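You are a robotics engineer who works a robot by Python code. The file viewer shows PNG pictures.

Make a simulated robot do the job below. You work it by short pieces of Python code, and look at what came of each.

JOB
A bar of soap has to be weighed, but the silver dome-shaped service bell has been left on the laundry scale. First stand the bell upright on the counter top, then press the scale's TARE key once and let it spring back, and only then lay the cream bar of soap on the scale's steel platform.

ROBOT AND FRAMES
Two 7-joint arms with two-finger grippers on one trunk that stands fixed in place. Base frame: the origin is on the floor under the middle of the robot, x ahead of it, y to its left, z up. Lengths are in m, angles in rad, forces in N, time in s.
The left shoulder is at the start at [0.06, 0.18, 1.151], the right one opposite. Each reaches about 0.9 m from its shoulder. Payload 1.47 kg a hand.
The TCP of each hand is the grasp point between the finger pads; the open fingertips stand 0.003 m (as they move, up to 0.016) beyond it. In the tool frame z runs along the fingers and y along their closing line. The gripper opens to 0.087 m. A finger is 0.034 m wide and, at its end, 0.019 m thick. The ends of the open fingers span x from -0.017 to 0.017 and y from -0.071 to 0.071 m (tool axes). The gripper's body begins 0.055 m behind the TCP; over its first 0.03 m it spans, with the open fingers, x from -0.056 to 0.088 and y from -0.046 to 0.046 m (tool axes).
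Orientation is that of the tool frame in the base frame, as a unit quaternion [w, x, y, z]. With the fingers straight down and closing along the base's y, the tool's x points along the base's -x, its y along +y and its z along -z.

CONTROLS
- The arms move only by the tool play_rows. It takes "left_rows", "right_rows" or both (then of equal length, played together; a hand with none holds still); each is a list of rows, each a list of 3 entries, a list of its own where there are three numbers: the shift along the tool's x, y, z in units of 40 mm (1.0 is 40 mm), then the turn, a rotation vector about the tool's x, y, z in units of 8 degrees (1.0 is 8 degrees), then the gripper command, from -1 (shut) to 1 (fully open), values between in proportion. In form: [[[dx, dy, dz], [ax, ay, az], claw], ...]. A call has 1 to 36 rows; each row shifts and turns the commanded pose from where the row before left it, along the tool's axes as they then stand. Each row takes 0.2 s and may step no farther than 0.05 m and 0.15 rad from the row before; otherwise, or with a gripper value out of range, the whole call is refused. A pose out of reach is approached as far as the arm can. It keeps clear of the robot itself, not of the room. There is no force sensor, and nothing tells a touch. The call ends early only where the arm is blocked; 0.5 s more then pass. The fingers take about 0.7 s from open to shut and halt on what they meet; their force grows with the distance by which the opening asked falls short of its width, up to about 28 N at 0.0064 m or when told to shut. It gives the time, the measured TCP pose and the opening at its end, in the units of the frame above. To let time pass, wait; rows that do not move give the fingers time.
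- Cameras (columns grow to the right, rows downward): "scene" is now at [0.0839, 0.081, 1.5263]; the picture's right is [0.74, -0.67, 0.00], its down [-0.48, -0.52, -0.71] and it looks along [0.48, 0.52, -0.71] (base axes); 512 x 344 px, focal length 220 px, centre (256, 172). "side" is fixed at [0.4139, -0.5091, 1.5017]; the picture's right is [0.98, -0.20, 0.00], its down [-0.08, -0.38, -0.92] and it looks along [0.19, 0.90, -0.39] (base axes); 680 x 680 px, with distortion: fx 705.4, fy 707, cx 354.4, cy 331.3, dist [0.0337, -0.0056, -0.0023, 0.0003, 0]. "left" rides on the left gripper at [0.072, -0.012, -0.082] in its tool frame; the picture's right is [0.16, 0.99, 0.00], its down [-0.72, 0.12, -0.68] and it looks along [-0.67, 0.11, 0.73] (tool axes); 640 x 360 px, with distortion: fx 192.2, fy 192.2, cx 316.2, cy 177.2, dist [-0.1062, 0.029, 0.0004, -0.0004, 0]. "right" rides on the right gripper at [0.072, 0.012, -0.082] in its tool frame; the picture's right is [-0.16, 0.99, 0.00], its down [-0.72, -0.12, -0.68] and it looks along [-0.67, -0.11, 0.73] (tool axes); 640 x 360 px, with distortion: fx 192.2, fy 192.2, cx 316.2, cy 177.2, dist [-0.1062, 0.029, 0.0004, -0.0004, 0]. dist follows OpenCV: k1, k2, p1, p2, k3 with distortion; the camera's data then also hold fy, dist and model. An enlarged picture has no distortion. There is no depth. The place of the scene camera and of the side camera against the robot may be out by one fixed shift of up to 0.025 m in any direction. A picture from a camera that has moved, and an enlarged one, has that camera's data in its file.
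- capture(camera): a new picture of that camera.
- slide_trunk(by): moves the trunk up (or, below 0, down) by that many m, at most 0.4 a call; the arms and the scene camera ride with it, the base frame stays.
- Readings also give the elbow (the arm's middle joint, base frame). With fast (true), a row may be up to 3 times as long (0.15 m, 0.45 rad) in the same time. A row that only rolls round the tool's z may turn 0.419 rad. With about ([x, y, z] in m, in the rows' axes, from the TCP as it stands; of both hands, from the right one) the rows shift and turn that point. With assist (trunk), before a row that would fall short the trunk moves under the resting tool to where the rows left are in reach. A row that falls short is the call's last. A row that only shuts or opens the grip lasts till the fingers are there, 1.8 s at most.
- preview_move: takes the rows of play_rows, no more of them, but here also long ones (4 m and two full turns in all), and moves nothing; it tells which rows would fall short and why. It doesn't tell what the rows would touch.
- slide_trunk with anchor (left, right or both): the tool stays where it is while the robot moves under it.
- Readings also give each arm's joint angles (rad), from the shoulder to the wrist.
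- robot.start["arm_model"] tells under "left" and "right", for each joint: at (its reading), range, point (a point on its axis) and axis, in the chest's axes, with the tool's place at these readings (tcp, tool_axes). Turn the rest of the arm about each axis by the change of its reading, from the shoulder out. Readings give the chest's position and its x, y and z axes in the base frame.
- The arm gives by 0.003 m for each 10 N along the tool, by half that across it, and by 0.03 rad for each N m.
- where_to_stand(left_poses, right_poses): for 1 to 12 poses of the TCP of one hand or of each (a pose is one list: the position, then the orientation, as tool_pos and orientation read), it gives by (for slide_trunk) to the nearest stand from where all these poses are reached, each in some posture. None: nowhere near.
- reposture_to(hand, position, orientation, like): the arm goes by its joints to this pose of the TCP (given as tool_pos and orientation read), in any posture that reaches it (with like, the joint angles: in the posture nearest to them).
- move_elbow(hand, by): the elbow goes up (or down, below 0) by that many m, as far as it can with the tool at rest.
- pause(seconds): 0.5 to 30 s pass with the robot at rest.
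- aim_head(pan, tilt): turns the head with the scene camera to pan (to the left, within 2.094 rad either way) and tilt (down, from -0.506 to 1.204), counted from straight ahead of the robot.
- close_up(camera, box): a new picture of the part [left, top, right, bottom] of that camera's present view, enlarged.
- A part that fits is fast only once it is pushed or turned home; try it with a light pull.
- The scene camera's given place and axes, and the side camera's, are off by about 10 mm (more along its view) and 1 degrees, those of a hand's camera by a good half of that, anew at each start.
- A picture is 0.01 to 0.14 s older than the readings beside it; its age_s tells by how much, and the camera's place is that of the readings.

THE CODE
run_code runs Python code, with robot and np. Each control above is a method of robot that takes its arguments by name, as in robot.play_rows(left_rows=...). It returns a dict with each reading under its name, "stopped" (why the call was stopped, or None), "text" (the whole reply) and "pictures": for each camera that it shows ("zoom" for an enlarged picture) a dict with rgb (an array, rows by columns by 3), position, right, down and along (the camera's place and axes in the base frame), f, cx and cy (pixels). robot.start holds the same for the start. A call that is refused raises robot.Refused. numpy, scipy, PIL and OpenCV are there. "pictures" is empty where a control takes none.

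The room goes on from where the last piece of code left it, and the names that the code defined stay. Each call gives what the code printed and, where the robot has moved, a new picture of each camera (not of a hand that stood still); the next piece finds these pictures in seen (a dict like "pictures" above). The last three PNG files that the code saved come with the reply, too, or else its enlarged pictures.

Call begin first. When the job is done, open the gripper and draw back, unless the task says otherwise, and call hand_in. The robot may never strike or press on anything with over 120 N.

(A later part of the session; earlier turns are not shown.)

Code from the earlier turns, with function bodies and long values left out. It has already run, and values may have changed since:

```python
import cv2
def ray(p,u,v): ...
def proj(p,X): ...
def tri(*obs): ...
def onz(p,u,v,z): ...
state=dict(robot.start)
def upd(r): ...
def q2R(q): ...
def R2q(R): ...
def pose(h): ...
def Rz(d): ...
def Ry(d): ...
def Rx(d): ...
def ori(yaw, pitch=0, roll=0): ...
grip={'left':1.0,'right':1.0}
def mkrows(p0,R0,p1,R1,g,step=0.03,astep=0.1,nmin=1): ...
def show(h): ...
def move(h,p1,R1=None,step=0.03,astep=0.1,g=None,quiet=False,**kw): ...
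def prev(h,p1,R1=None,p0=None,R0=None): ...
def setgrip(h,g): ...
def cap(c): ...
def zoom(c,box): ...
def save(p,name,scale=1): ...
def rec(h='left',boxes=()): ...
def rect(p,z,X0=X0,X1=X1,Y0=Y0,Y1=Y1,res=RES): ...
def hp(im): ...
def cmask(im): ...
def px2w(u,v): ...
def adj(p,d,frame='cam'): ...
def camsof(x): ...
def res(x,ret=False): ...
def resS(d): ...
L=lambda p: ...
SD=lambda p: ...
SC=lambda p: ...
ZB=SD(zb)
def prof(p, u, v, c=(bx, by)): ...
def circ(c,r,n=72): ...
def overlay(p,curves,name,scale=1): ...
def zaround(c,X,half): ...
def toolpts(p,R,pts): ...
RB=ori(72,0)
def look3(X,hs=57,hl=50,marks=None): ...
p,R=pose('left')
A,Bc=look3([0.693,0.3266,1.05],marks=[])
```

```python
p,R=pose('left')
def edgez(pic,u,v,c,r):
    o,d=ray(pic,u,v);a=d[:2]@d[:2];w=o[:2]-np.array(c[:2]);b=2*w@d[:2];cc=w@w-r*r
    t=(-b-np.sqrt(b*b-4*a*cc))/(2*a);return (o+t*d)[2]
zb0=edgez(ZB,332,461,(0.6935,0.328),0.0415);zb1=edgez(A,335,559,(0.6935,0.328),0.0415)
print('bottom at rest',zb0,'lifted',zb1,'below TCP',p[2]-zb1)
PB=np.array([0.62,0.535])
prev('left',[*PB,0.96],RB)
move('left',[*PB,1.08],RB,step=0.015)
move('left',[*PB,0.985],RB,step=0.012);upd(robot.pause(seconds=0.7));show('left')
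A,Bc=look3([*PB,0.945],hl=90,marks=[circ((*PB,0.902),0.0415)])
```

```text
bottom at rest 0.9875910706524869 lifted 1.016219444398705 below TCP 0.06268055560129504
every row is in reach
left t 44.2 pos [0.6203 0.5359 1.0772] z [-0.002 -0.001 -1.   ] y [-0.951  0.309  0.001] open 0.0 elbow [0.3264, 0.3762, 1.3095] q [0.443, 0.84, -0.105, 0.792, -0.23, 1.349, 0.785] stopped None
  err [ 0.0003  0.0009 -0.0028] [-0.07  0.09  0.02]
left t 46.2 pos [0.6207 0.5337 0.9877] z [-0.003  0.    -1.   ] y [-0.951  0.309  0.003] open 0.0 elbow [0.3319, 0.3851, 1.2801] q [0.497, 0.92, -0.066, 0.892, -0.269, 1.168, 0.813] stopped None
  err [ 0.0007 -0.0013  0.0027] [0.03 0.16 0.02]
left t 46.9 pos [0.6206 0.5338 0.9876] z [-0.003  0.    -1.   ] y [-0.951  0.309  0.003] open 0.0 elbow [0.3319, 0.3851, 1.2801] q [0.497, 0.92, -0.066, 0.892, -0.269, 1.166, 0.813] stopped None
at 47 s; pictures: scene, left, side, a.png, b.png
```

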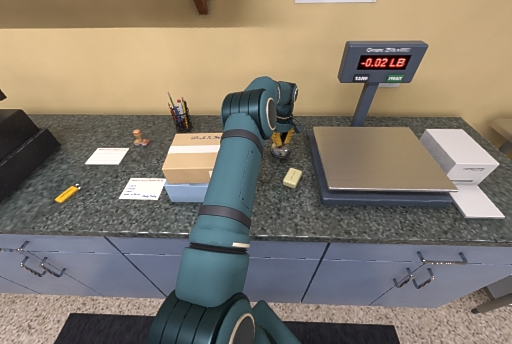

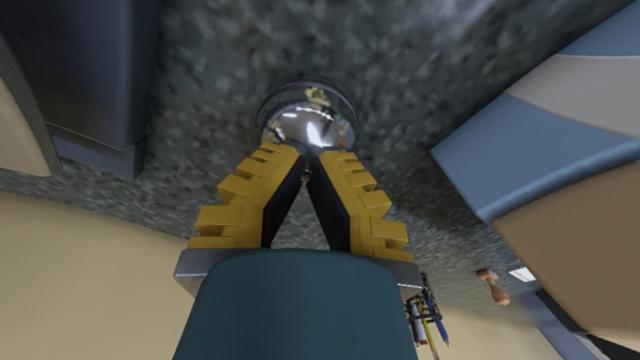

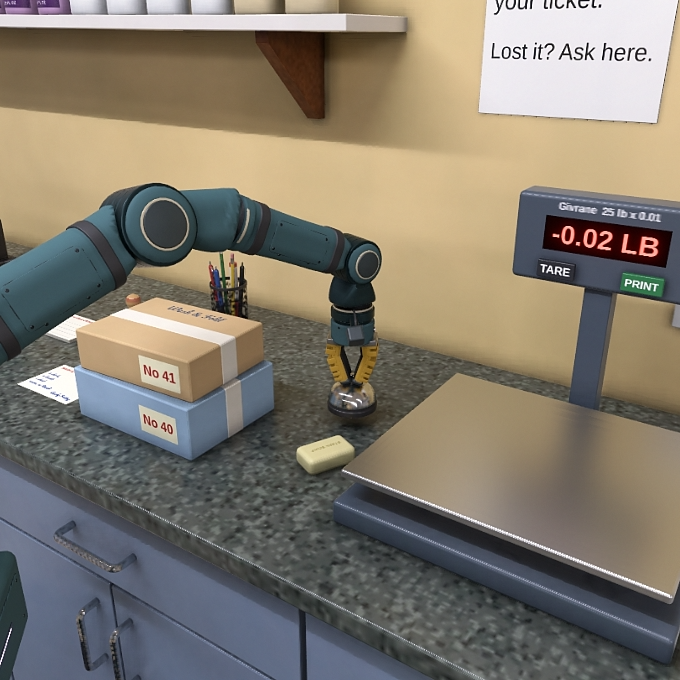

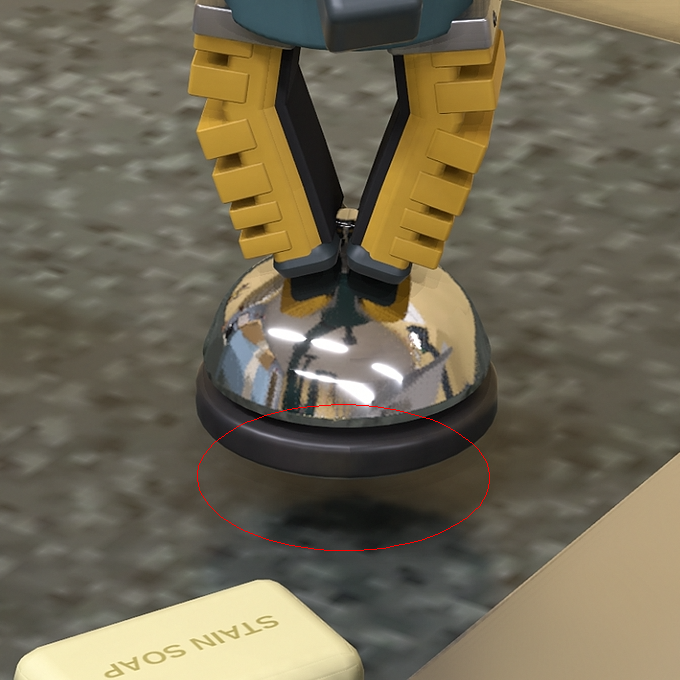

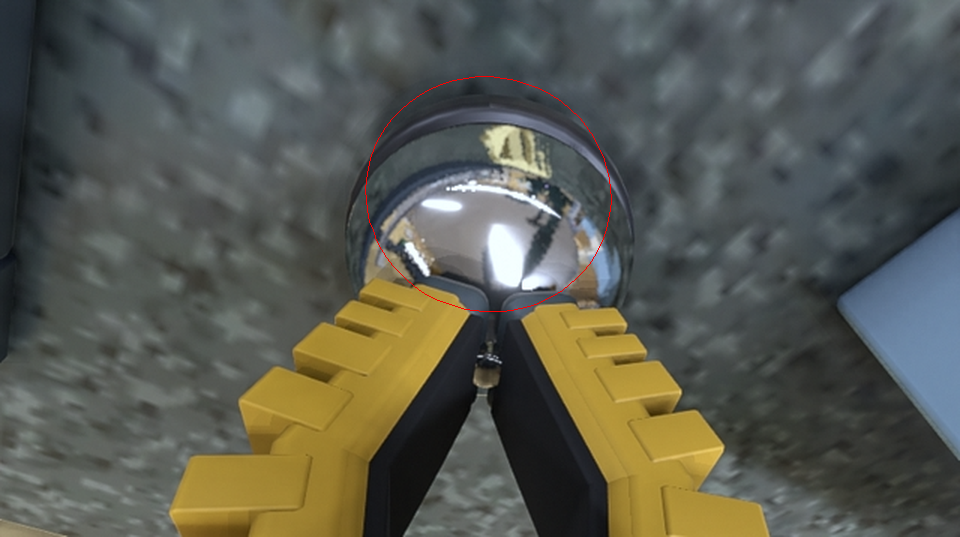

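```python
def rel(h,d,n=1):
    p,R=pose(h)
    rows=[[[float(a) for a in R.T@np.array(d)/n/0.04],[0,0,0],float(grip[h])]]*n
    r=upd(robot.play_rows(**{h+'_rows':rows}))
    if r['stopped']:print('STOP',r['stopped'])
    upd(robot.pause(seconds=0.5));return r
box=[296,345,410,459]
def track(a,b,rect_,sr=40):
    u0,v0,u1,v1=rect_
    ga=cv2.cvtColor(a['rgb'],cv2.COLOR_RGB2GRAY);gb=cv2.cvtColor(b['rgb'],cv2.COLOR_RGB2GRAY)
    C=cv2.matchTemplate(gb[max(v0-sr,0):v1+sr,u0-sr:u1+sr],ga[v0:v1,u0:u1],cv2.TM_CCOEFF_NORMED);_,m,_,(i,j)=cv2.minMaxLoc(C)
    return i-sr,j-(v0-max(v0-sr,0)),round(m,2)
rel('left',[0,0,-0.016],4);show('left');S0=SD(zoom('side',box))
rel('left',[0,0,-0.003],2);show('left');S1=SD(zoom('side',box))
p,R=pose('left')
overlay(S0,[circ((p[0],p[1],0.902),0.0415)],'a.png');overlay(S1,[circ((p[0],p[1],0.902),0.0415)],'b.png')
```

```text
left t 48.5 pos [0.6195 0.5349 0.9702] z [-0.003  0.    -1.   ] y [-0.951  0.309  0.003] open 0.0 elbow [0.3333, 0.3887, 1.2733] q [0.503, 0.937, -0.068, 0.901, -0.267, 1.138, 0.813] stopped None
left t 49.6 pos [0.6197 0.5348 0.9682] z [-0.003  0.    -1.   ] y [-0.951  0.309  0.003] open 0.0 elbow [0.3377, 0.3905, 1.2703] q [0.504, 0.944, -0.068, 0.901, -0.267, 1.131, 0.813] stopped None
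at 50 s; pictures: scene, left, side, a.png, b.png
```

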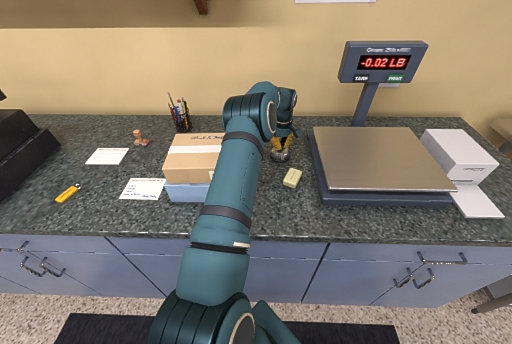

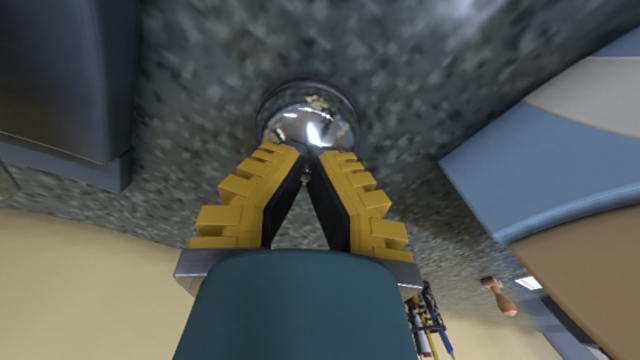

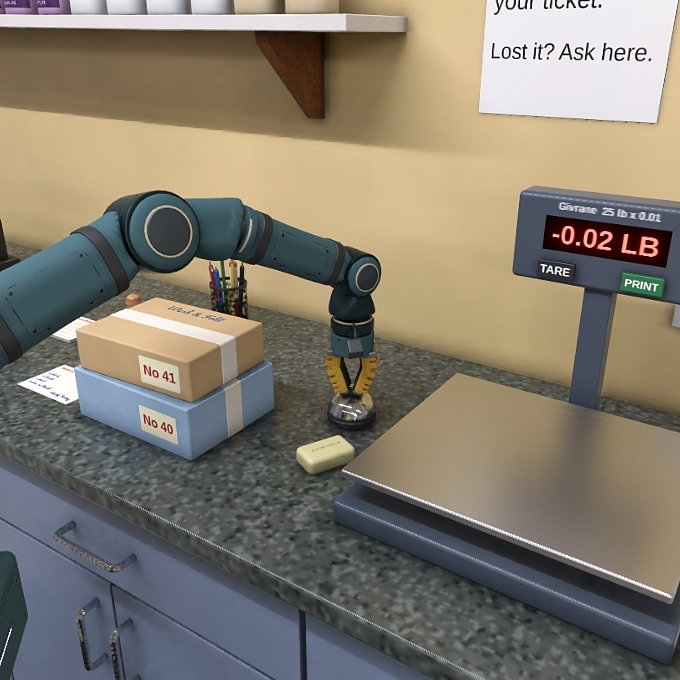

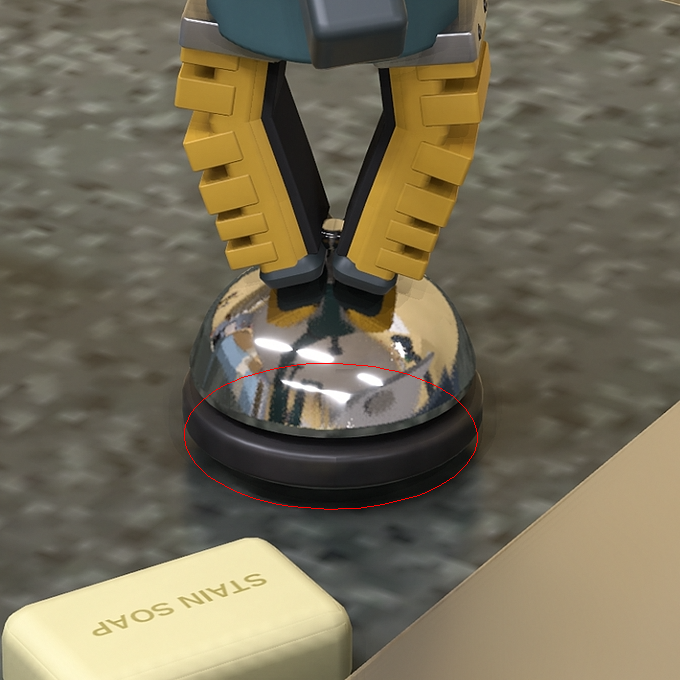

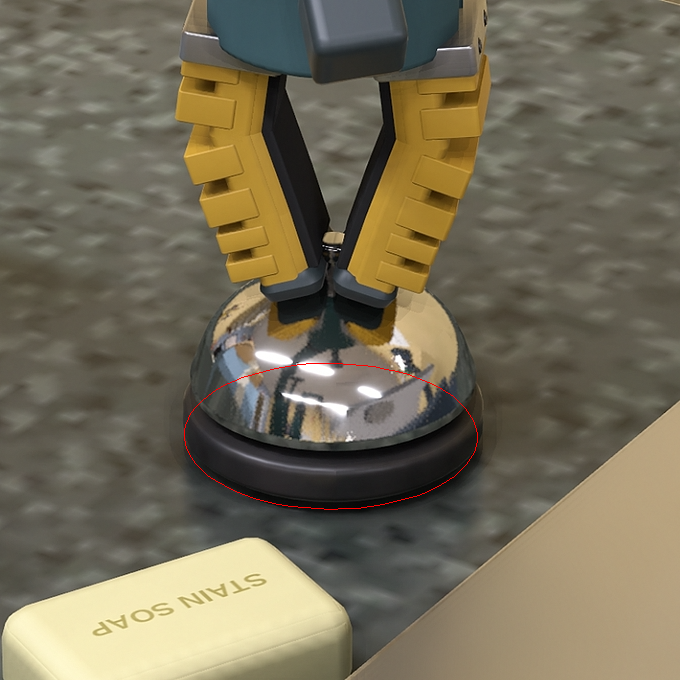

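```python
prevS=S1
for i in range(3):
    rel('left',[0,0,-0.002],2);show('left');S2=SD(zoom('side',box))
    tb=track(prevS,S2,(230,430,440,490),20);tf=track(prevS,S2,(190,120,260,270),20)
    print('bell',tb,'finger',tf);prevS=S2
    if tb[1]<3:break
p,R=pose('left');overlay(S2,[],'a.png')
```

```text
left t 50.7 pos [0.6185 0.5333 0.9656] z [-0.003  0.    -1.   ] y [-0.951  0.309  0.003] open 0.0 elbow [0.3377, 0.3905, 1.2703] q [0.504, 0.942, -0.07, 0.908, -0.267, 1.126, 0.815] stopped None
bell (-1, 7, 0.98) finger (-2, 7, 0.96)
left t 51.8 pos [0.6186 0.5329 0.9652] z [-0.003  0.    -1.   ] y [-0.951  0.309  0.003] open 0.0 elbow [0.3362, 0.3887, 1.2738] q [0.504, 0.944, -0.07, 0.909, -0.269, 1.124, 0.815] stopped None
bell (0, 2, 0.98) finger (0, 2, 0.99)
at 52 s; pictures: scene, side, a.png
```

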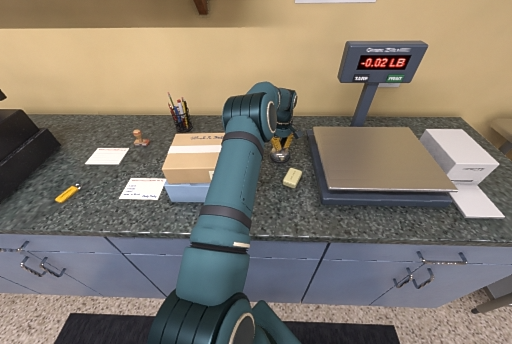

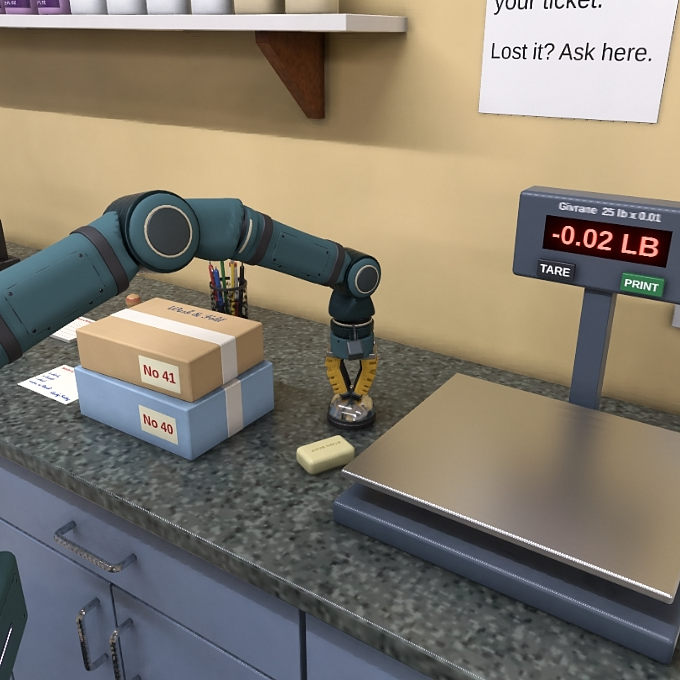

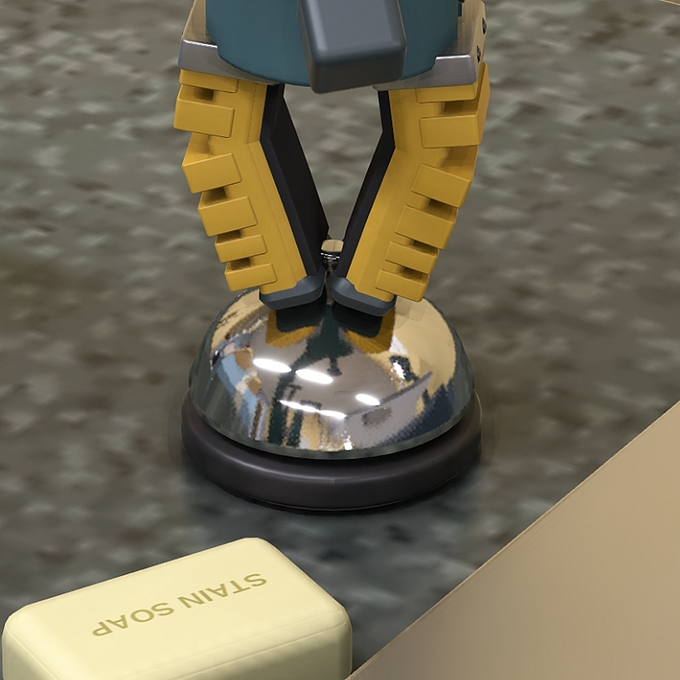

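```python
r=upd(robot.play_rows(left_rows=[[[0,0,0],[0,0,0],g] for g in (-0.88,-0.8,-0.7,-0.6,-0.5,-0.4,-0.3,-0.3,-0.3)]));grip['left']=-0.3
upd(robot.pause(seconds=0.5));show('left');S3=SD(zoom('side',box));print(track(S2,S3,(230,430,440,490),20))
assert state['left_opening']>0.028
rel('left',[0,0,0.03],4);rel('left',[0,0,0.07],4);show('left')
S4=SD(zoom('side',box));print(track(S3,S4,(230,430,440,490),20))
overlay(S3,[],'a.png');overlay(S4,[],'b.png')
```

```text
left t 56.5 pos [0.6192 0.5341 0.9629] z [-0.003  0.    -1.   ] y [-0.951  0.309  0.003] open 0.0325 elbow [0.3369, 0.3885, 1.2691] q [0.504, 0.946, -0.07, 0.904, -0.269, 1.124, 0.815] stopped None
(1, -1, 0.98)
left t 60.0 pos [0.6204 0.5342 1.063 ] z [-0.003  0.    -1.   ] y [-0.951  0.309  0.003] open 0.0325 elbow [0.326, 0.3808, 1.3085] q [0.457, 0.843, -0.077, 0.826, -0.257, 1.312, 0.801] stopped None
(0, 0, 1.0)
at 60 s; pictures: scene, left, side, a.png, b.png
```

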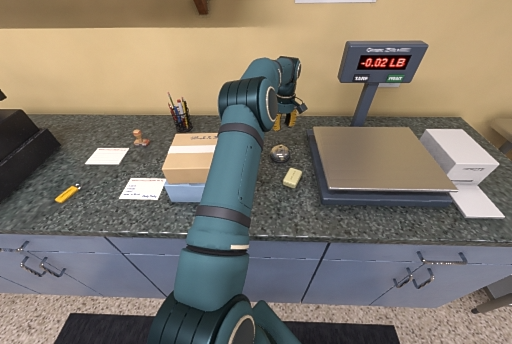

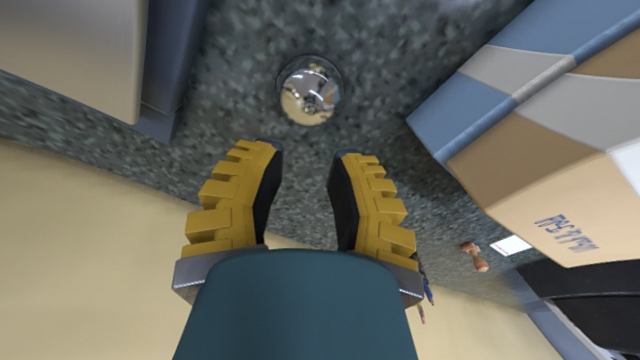

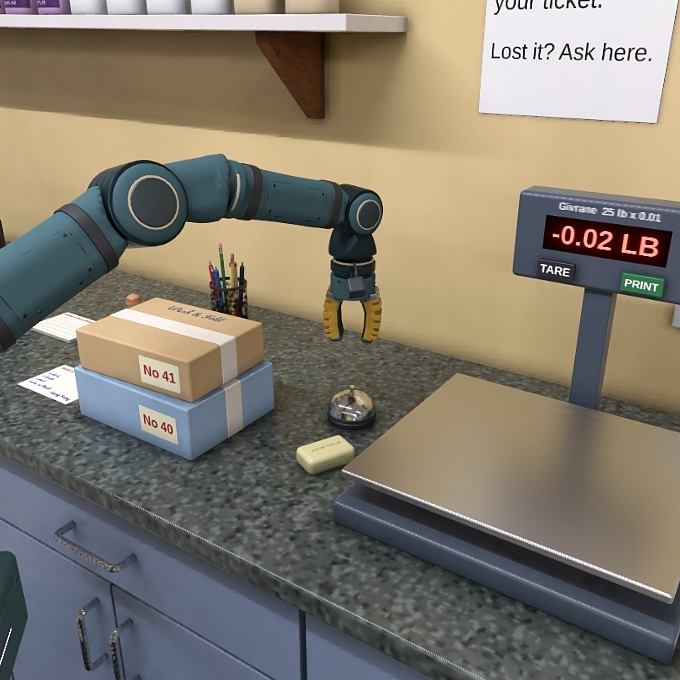

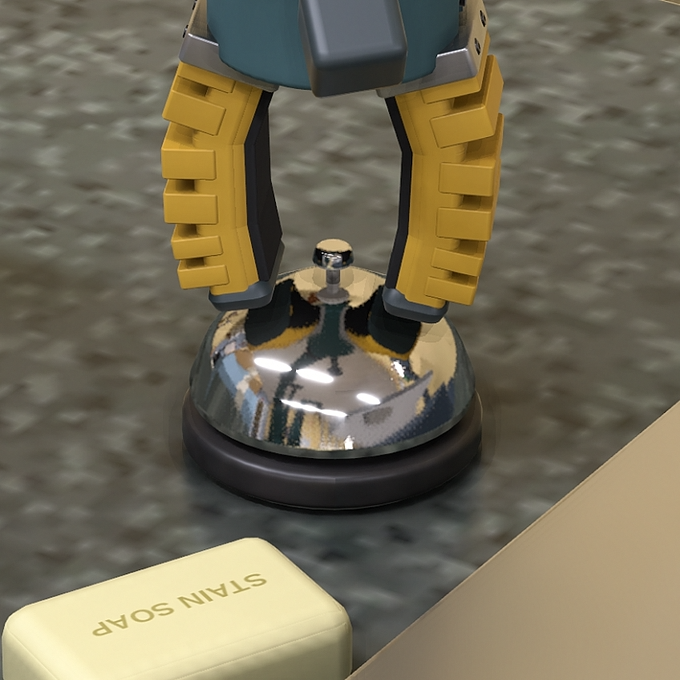

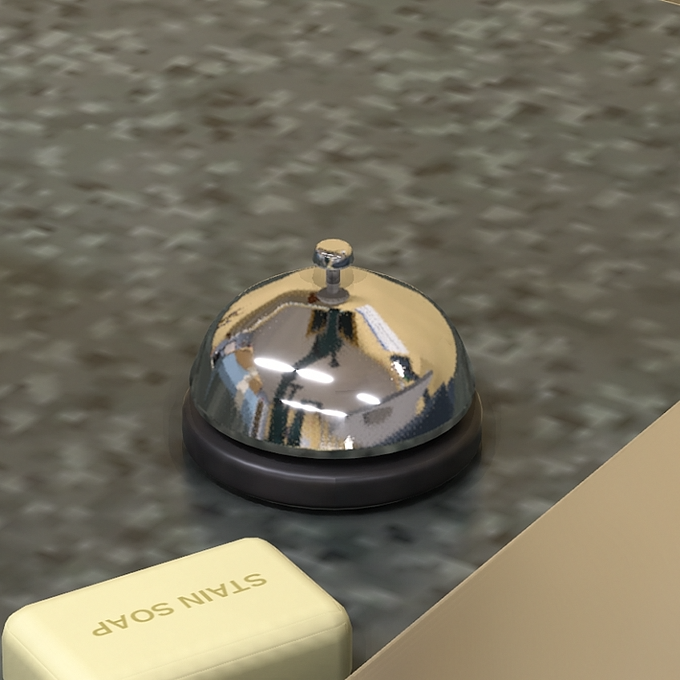

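```python
K1=SD(zoom('side',[505,195,675,305]));K2=SC(zoom('scene',[335,38,425,98]))
overlay(K1,[],'a.png',1.5);overlay(K2,[],'b.png',2)
RK=ori(30,90);nK=np.array([np.cos(np.radians(44.3)),np.sin(np.radians(44.3)),0])
KEY=np.array([0.895,0.4143,1.184])
tipK=np.array([0,0.018,0.015])
print(RK.round(2))
PK=KEY-RK@tipK
print(PK)
prev('left',PK+0.01*nK,RK)
print(robot.where_to_stand(left_poses=[[*map(float,PK+0.01*nK),*R2q(RK)]])['text'])
```

```text
[[-0.   -0.5   0.87]
 [-0.    0.87  0.5 ]
 [-1.    0.   -0.  ]]
[0.89100962 0.39121154 1.184     ]
every row is in reach
by: None
at 60 s; pictures: scene, side, a.png, b.png
```

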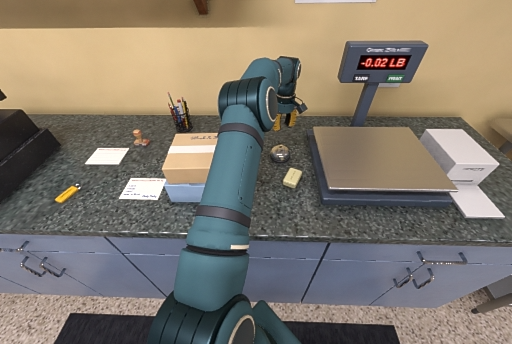

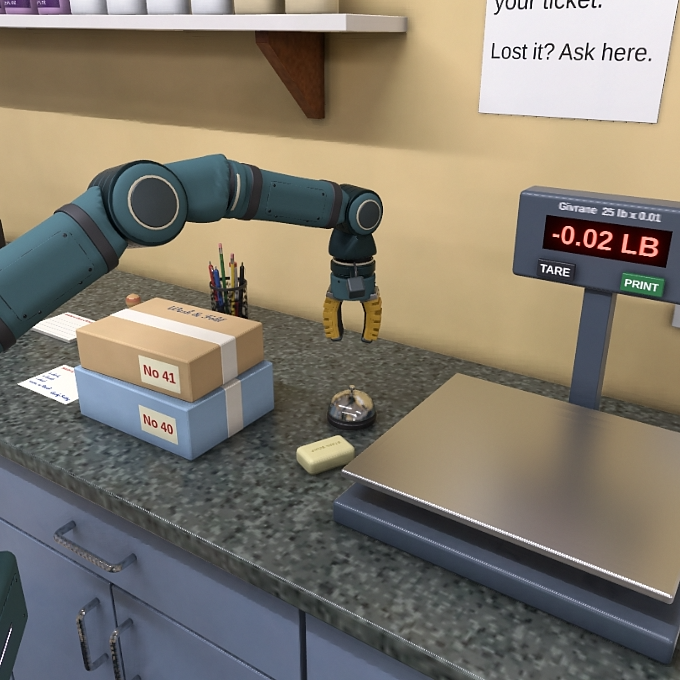

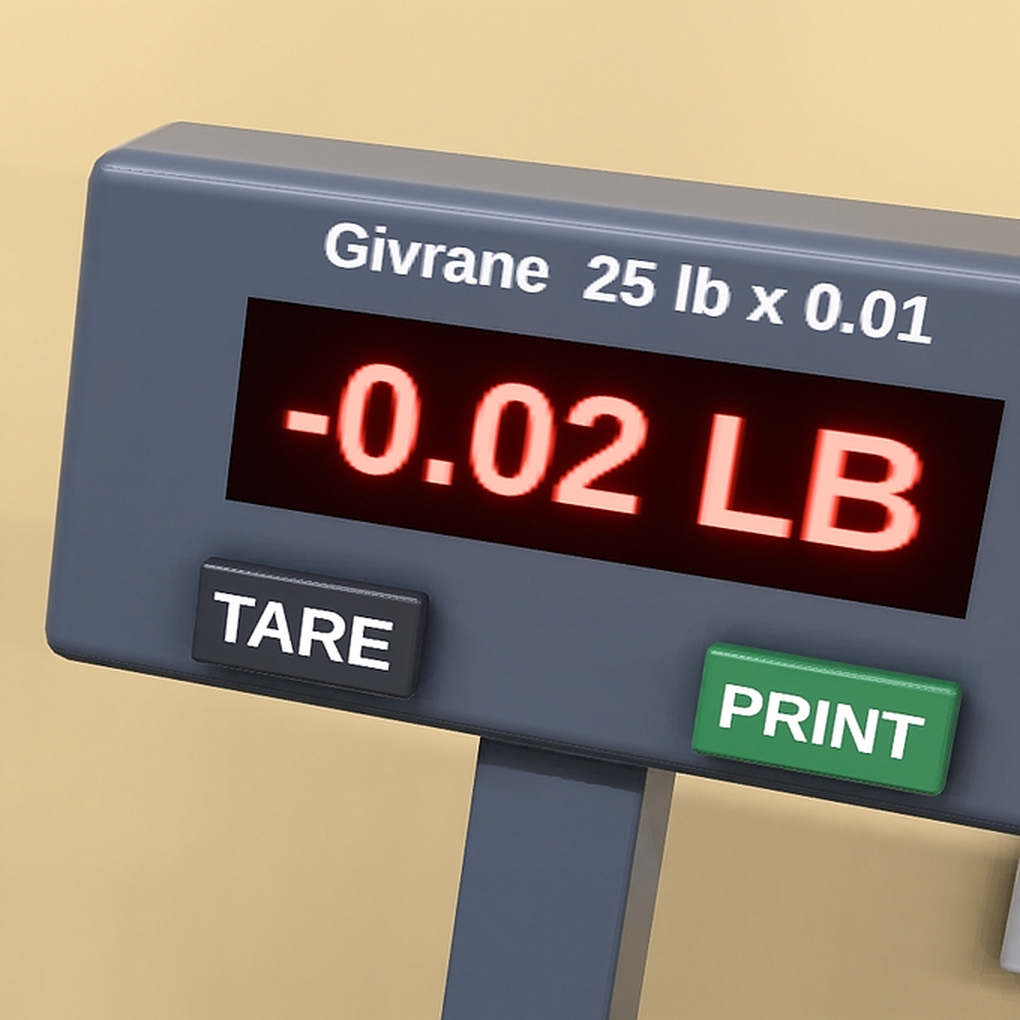

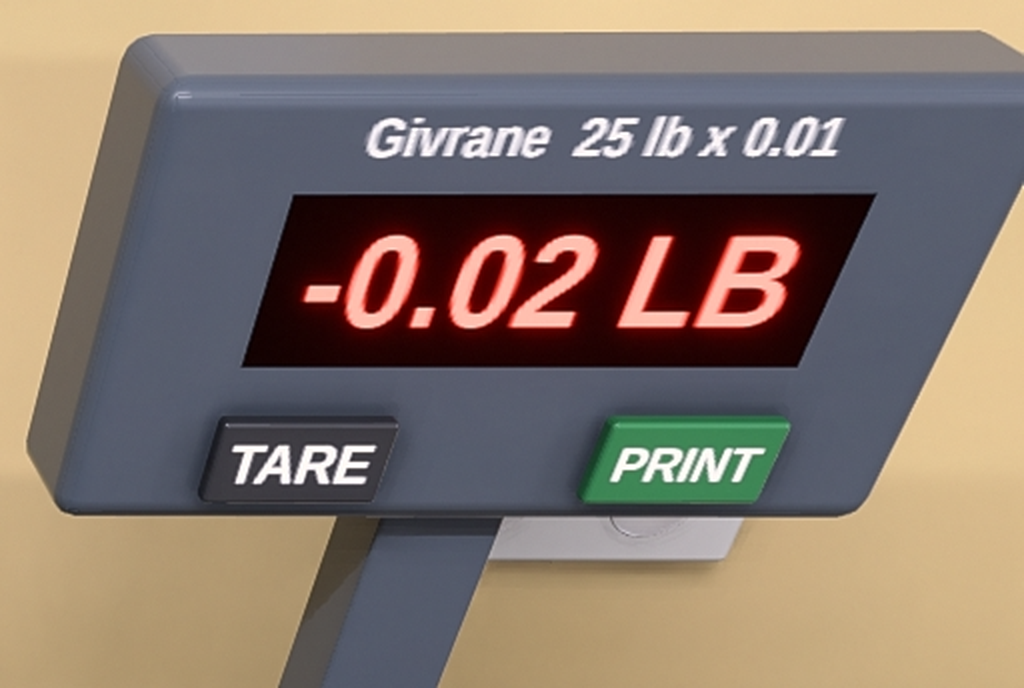

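```python
tK=np.array([nK[1],-nK[0],0])
pts={'dTL':((248,297),(294,194)),'dTR':((1005,401),(877,193)),'dBL':((226,499),(242,366)),'dBR':((965,619),(798,366)),
'T_tl':((215,592),(236,444)),'E_br':((388,670),(366,484)),'keyBR':((412,698),(375,503)),'keyBL':((191,660),(205,502)),'keyTR':((421,601),(398,424)),'keyTL':((201,566),(228,424))}
for n,(a,b) in pts.items():
    X,e=tri((K1,(a[0]+.5)/1.5-.5,(a[1]+.5)/1.5-.5),(K2,(b[0]+.5)/2-.5,(b[1]+.5)/2-.5));print(n,X,e,'n',round((X-KEY)@nK,4),'t',round((X-KEY)@tK,4))
move('left',[0.64,0.44,1.15],ori(55,15))
setgrip('left',-1)
move('left',[0.74,0.36,1.184],ori(35,65))
move('left',PK-0.07*nK,RK,step=0.02);upd(robot.pause(seconds=0.5));show('left')
```

```text
dTL [0.8824 0.4367 1.2609] [0.0001, 0.0001] n 0.0066 t -0.0248
dTR [1.0028 0.3175 1.2608] [0.0002, 0.0002] n 0.0095 t 0.1446
dBL [0.8828 0.4368 1.2113] [0.0, 0.0] n 0.007 t -0.0246
dBR [1.0029 0.3174 1.2113] [0.0001, 0.0001] n 0.0095 t 0.1447
T_tl [0.879  0.4296 1.1903] [0.0001, 0.0001] n -0.0008 t -0.0221
E_br [0.9095 0.3978 1.1786] [0.0003, 0.0003] n -0.0011 t 0.0219
keyBR [0.9152 0.3951 1.1719] [0.0005, 0.0005] n 0.001 t 0.0278
keyBL [0.8762 0.4326 1.1721] [0.0001, 0.0001] n -0.0007 t -0.0262
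keyTR [0.915  0.3965 1.196 ] [0.0001, 0.0001] n 0.0019 t 0.0267
keyTL [0.8763 0.4328 1.1962] [0.0002, 0.0002] n -0.0005 t -0.0263
left t 61.5 pos [0.6382 0.4414 1.1495] z [ 0.152  0.213 -0.965] y [-0.824  0.566 -0.006] open 0.0325 elbow [0.2865, 0.3205, 1.4011] q [0.188, 0.59, -0.117, 1.194, -0.483, 1.084, 0.836] stopped None
  err [-0.0018  0.0014 -0.0005] [-0.05 -0.35  0.52]
left t 62.4 pos [0.64   0.441  1.1495] z [ 0.152  0.213 -0.965] y [-0.824  0.566 -0.006] open 0.0001 elbow [0.2878, 0.3199, 1.4009] q [0.188, 0.588, -0.117, 1.197, -0.483, 1.082, 0.836] stopped None
left t 65.0 pos [0.7386 0.3581 1.1863] z [ 0.744  0.519 -0.422] y [-0.572  0.82  -0.001] open 0.0001 elbow [0.299, 0.2094, 1.4257] q [-0.361, 0.665, -0.635, 1.55, -1.824, 0.408, 2.077] stopped None
  err [-0.0014 -0.0019  0.0023] [ 0.01 -0.08 -0.09]
left t 66.6 pos [0.8397 0.3421 1.1812] z [ 0.867  0.498 -0.009] y [-0.498  0.867 -0.001] open 0.0001 elbow [0.3755, 0.2099, 1.3366] q [-0.175, 0.953, -0.483, 1.211, -2.449, 0.672, 2.615] stopped None
  err [-0.0012 -0.0002 -0.0028] [-0.28  0.43 -0.16]
left t 67.1 pos [0.8395 0.342  1.181 ] z [ 0.868  0.497 -0.01 ] y [-0.497  0.868 -0.   ] open 0.0001 elbow [0.3755, 0.2099, 1.3366] q [-0.175, 0.953, -0.483, 1.213, -2.45, 0.672, 2.616] stopped None
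at 67 s; pictures: scene, left, side
```

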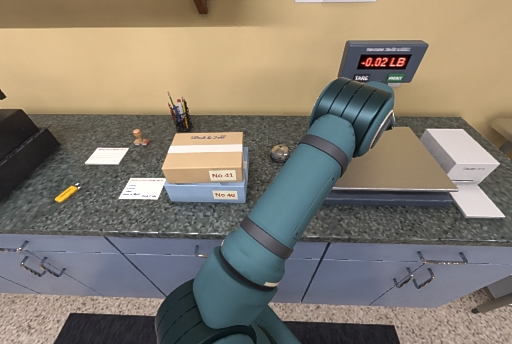

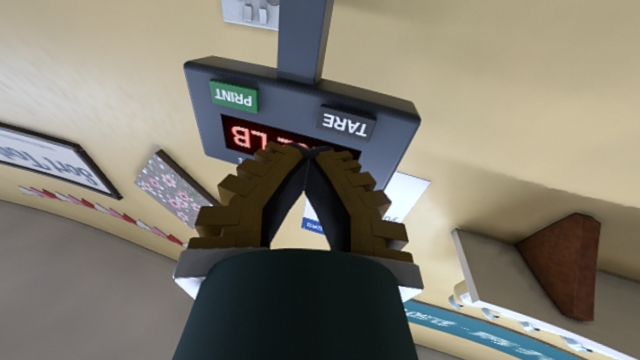

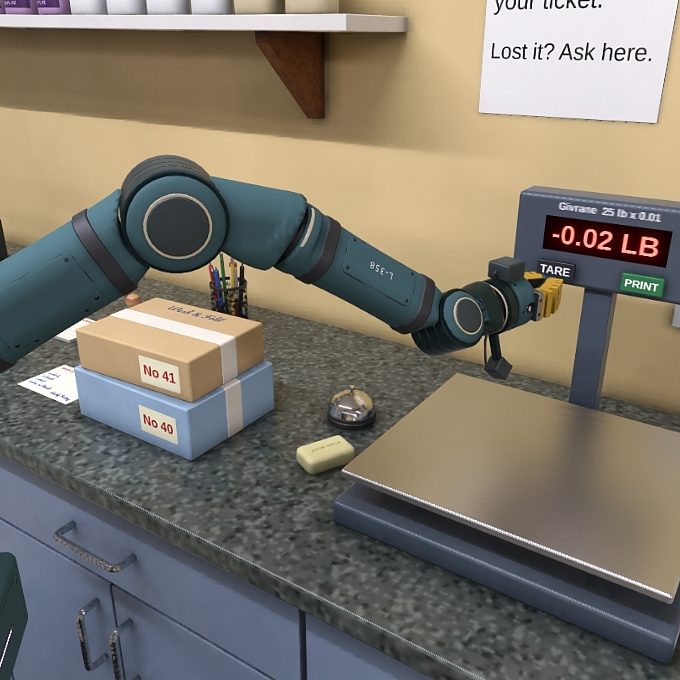

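```python
nK=np.array([np.cos(np.radians(45.3)),np.sin(np.radians(45.3)),0]);tK=np.array([nK[1],-nK[0],0]);up=np.array([0,0,1.])
KEY=np.array([0.8943,0.4137,1.1842]);PK=KEY-RK@tipK
prev('left',PK+0.01*nK,RK)
move('left',PK-0.02*nK,RK,step=0.01);upd(robot.pause(seconds=0.5));show('left')
def keymarks():
    p,R=pose('left')
    kr=np.array([KEY+a*0.027*tK+b*0.0125*up for a,b in((-1,-1),(1,-1),(1,1),(-1,1),(-1,-1))])
    ridge=p+np.array([[-0.014,0.018,0.015],[0.014,0.018,0.015]])@R.T
    print('ridge rel key n,t,z',((ridge-KEY)@np.stack([nK,tK,up],1)).round(4))
    return [kr,ridge,ridge-np.outer((ridge-KEY)@nK,nK)]
A,Bc=look3(KEY,hs=57,hl=70,marks=keymarks())
```

```text
every row is in reach
left t 68.7 pos [0.8782 0.3785 1.1861] z [0.867 0.499 0.011] y [-0.499  0.867 -0.004] open 0.0001 elbow [0.393, 0.2166, 1.2902] q [-0.082, 1.077, -0.513, 0.918, -2.37, 0.531, 2.553] stopped None
  err [0.002  0.0021 0.0019] [ 0.09 -0.65 -0.08]
left t 69.2 pos [0.878  0.3783 1.1861] z [0.868 0.496 0.009] y [-0.496  0.868 -0.004] open 0.0001 elbow [0.393, 0.2166, 1.2902] q [-0.084, 1.075, -0.511, 0.922, -2.374, 0.531, 2.555] stopped None
ridge rel key n,t,z [[-0.0175 -0.0001  0.016 ]
 [-0.0172  0.0001 -0.012 ]]
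at 69 s; pictures: scene, left, side, a.png, b.png
```

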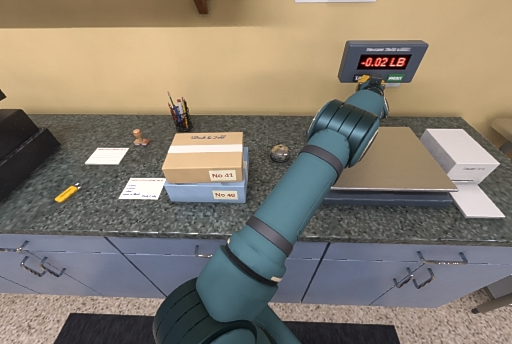

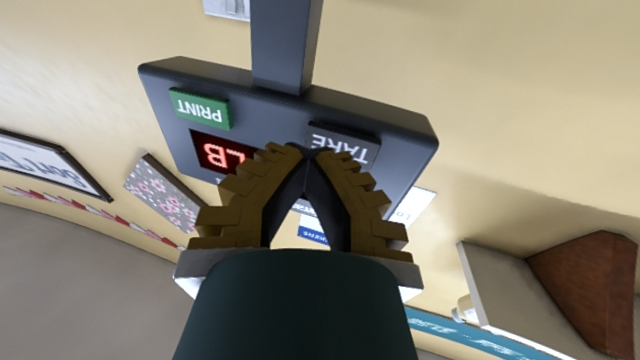

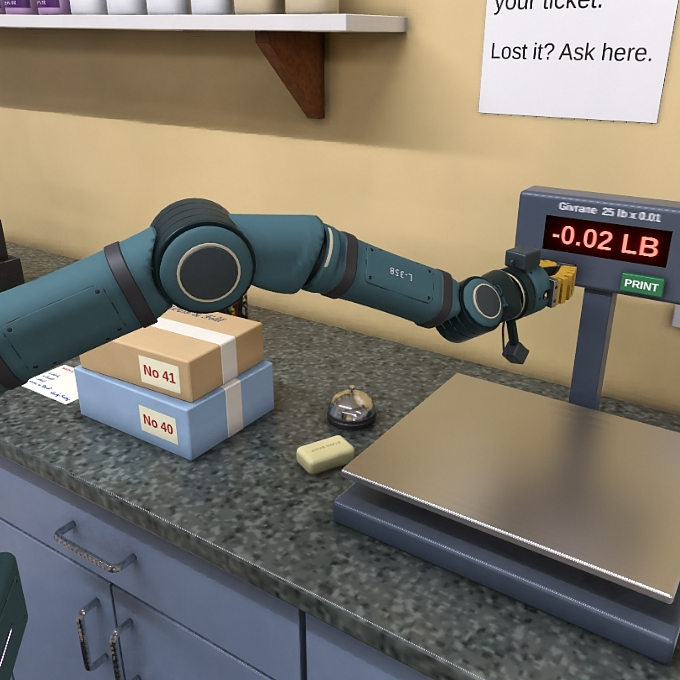

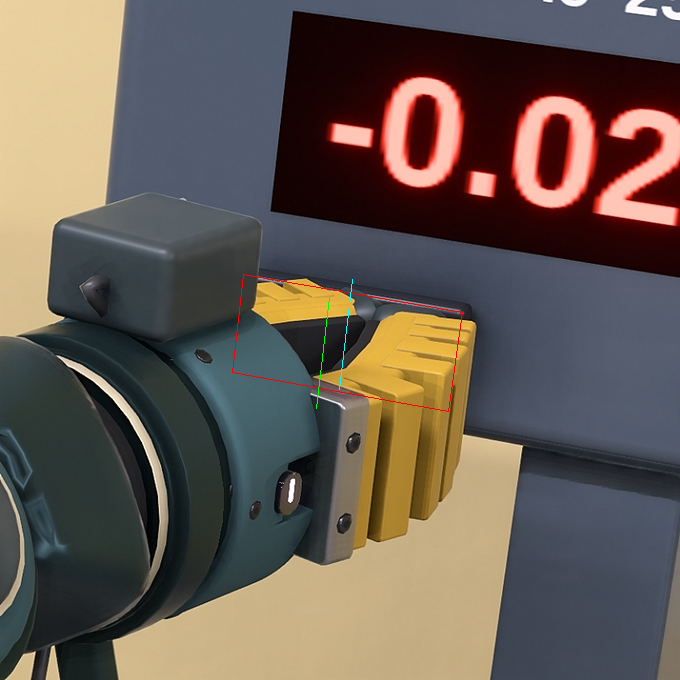

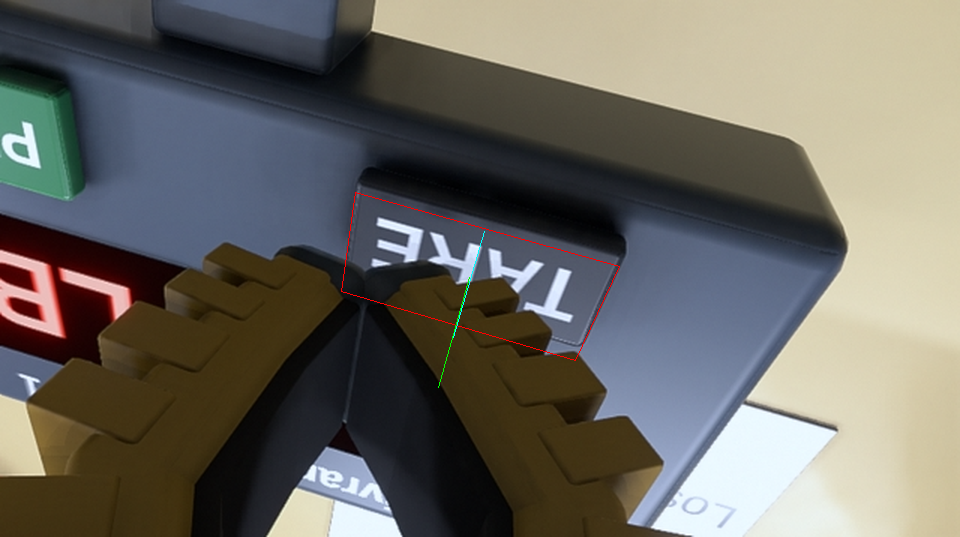

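```python
rel('left',0.0145*nK-0.0015*up,4);show('left')
m=keymarks();A,Bc=look3(KEY,hs=57,hl=50,marks=m[:1]);Ka=A
```

```text
left t 70.9 pos [0.8873 0.3893 1.1844] z [0.867 0.499 0.011] y [-0.499  0.867 -0.004] open 0.0001 elbow [0.4021, 0.2273, 1.2716] q [-0.047, 1.115, -0.511, 0.824, -2.33, 0.485, 2.51] stopped None
ridge rel key n,t,z [[-0.0032 -0.0013  0.0143]
 [-0.0029 -0.0011 -0.0137]]
at 71 s; pictures: scene, left, side, a.png, b.png
```

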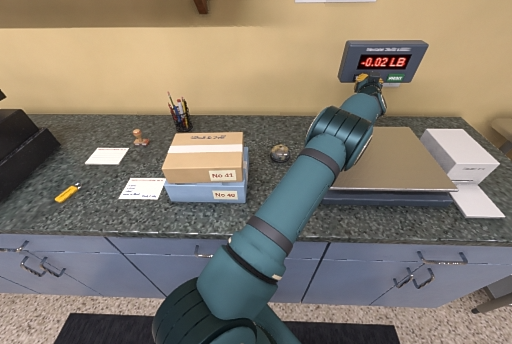

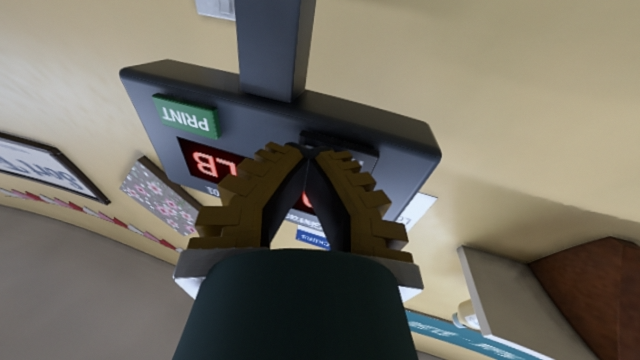

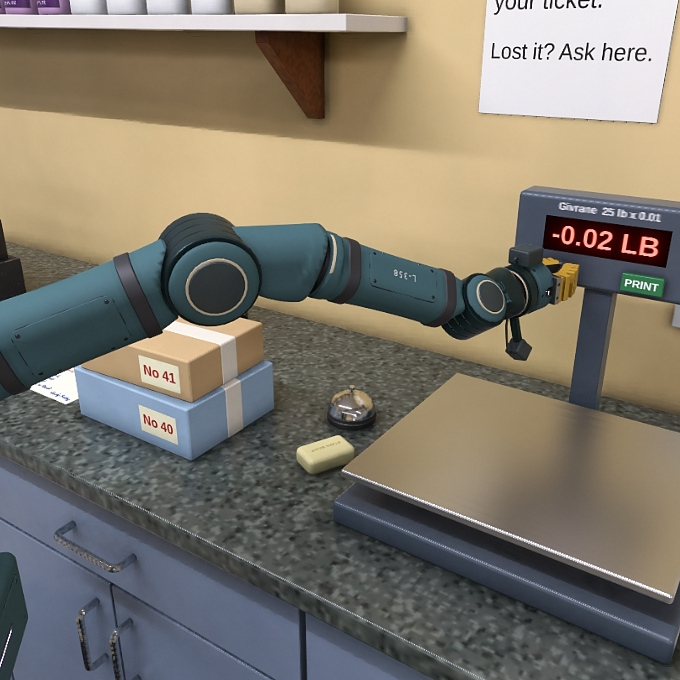

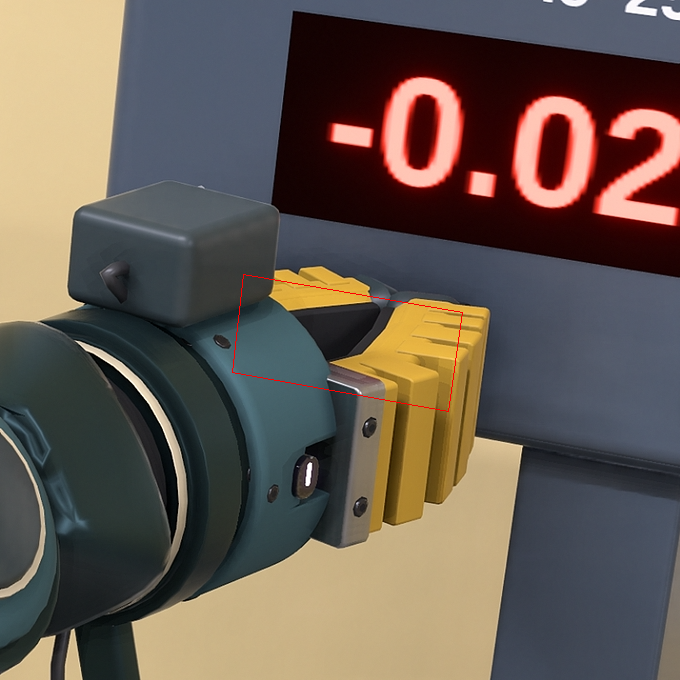

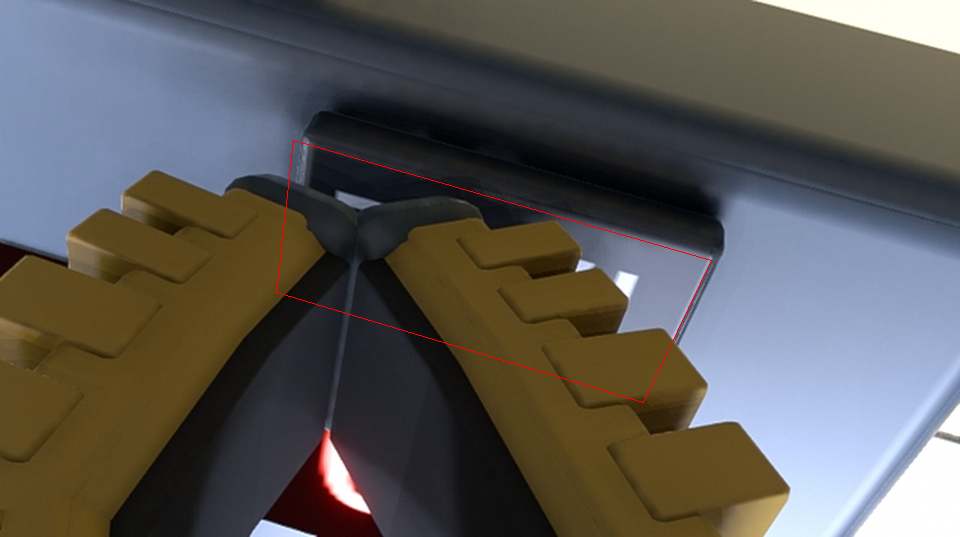

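```python
rel('left',0.007*nK,4);show('left')
m=keymarks();A,Bc=look3(KEY,hs=57,hl=50,marks=m[:1])
```

```text
left t 72.5 pos [0.8918 0.3933 1.1859] z [0.868 0.496 0.009] y [-0.496  0.868 -0.004] open 0.0001 elbow [0.4079, 0.2278, 1.262] q [-0.03, 1.14, -0.511, 0.764, -2.293, 0.461, 2.473] stopped None
ridge rel key n,t,z [[ 0.0029 -0.0008  0.0158]
 [ 0.0031 -0.0007 -0.0122]]
at 73 s; pictures: scene, left, side, a.png, b.png
```

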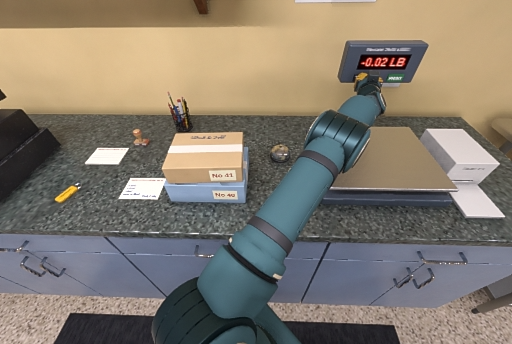

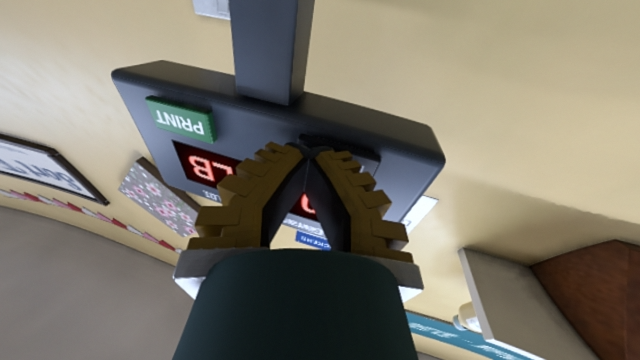

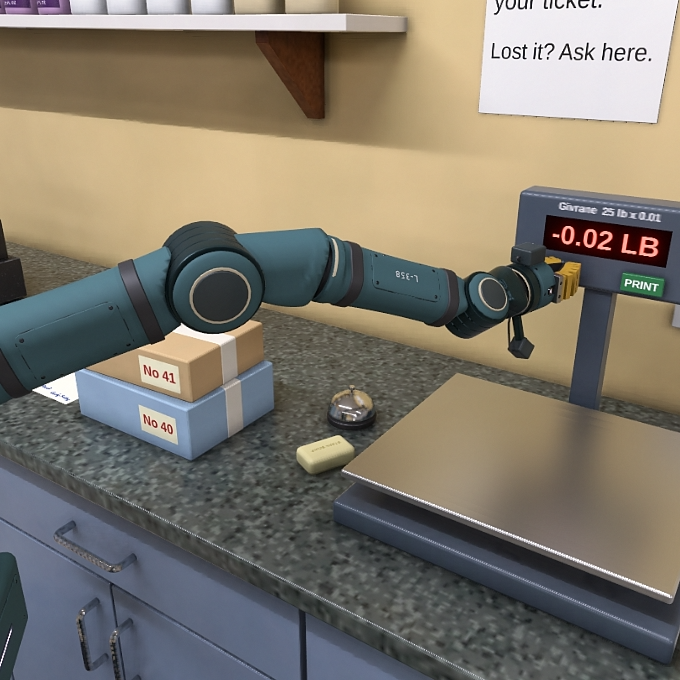

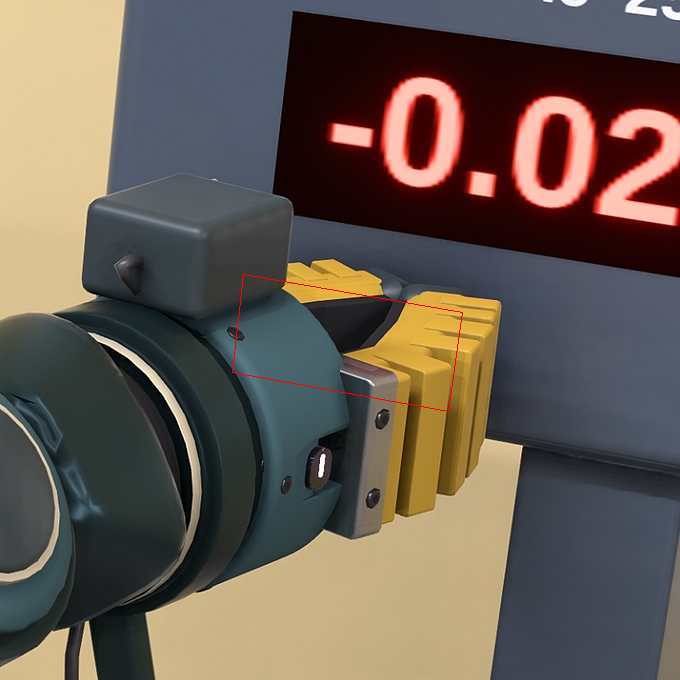

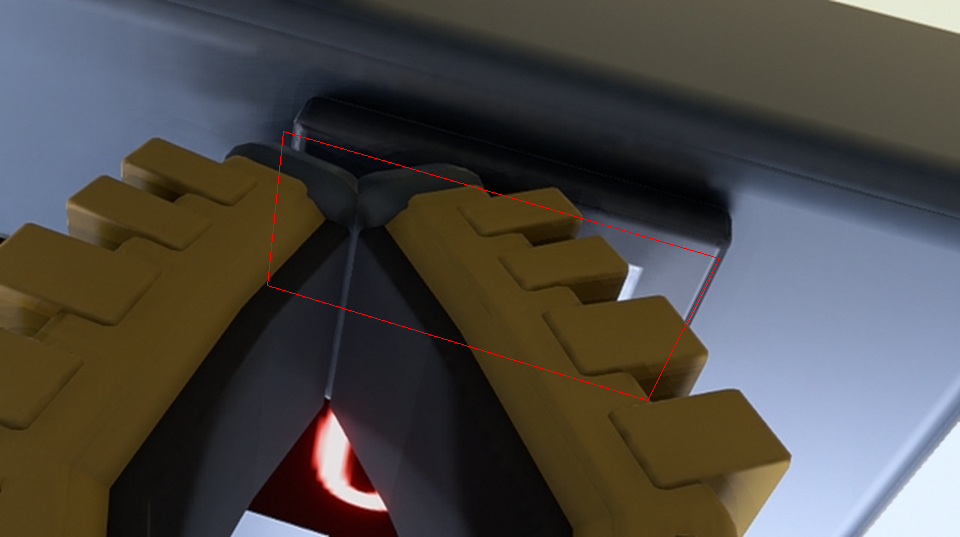

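```python
rel('left',0.0035*nK,2);show('left')
m=keymarks();A,Bc=look3(KEY,hs=57,hl=50,marks=m[:1])
```

```text
left t 73.7 pos [0.8937 0.3939 1.1856] z [0.866 0.5   0.01 ] y [-0.5    0.866 -0.006] open 0.0001 elbow [0.4058, 0.2275, 1.2597] q [-0.024, 1.148, -0.511, 0.744, -2.274, 0.45, 2.456] stopped None
ridge rel key n,t,z [[ 0.0046 -0.      0.0155]
 [ 0.0048  0.0002 -0.0125]]
at 74 s; pictures: scene, left, side, a.png, b.png
```

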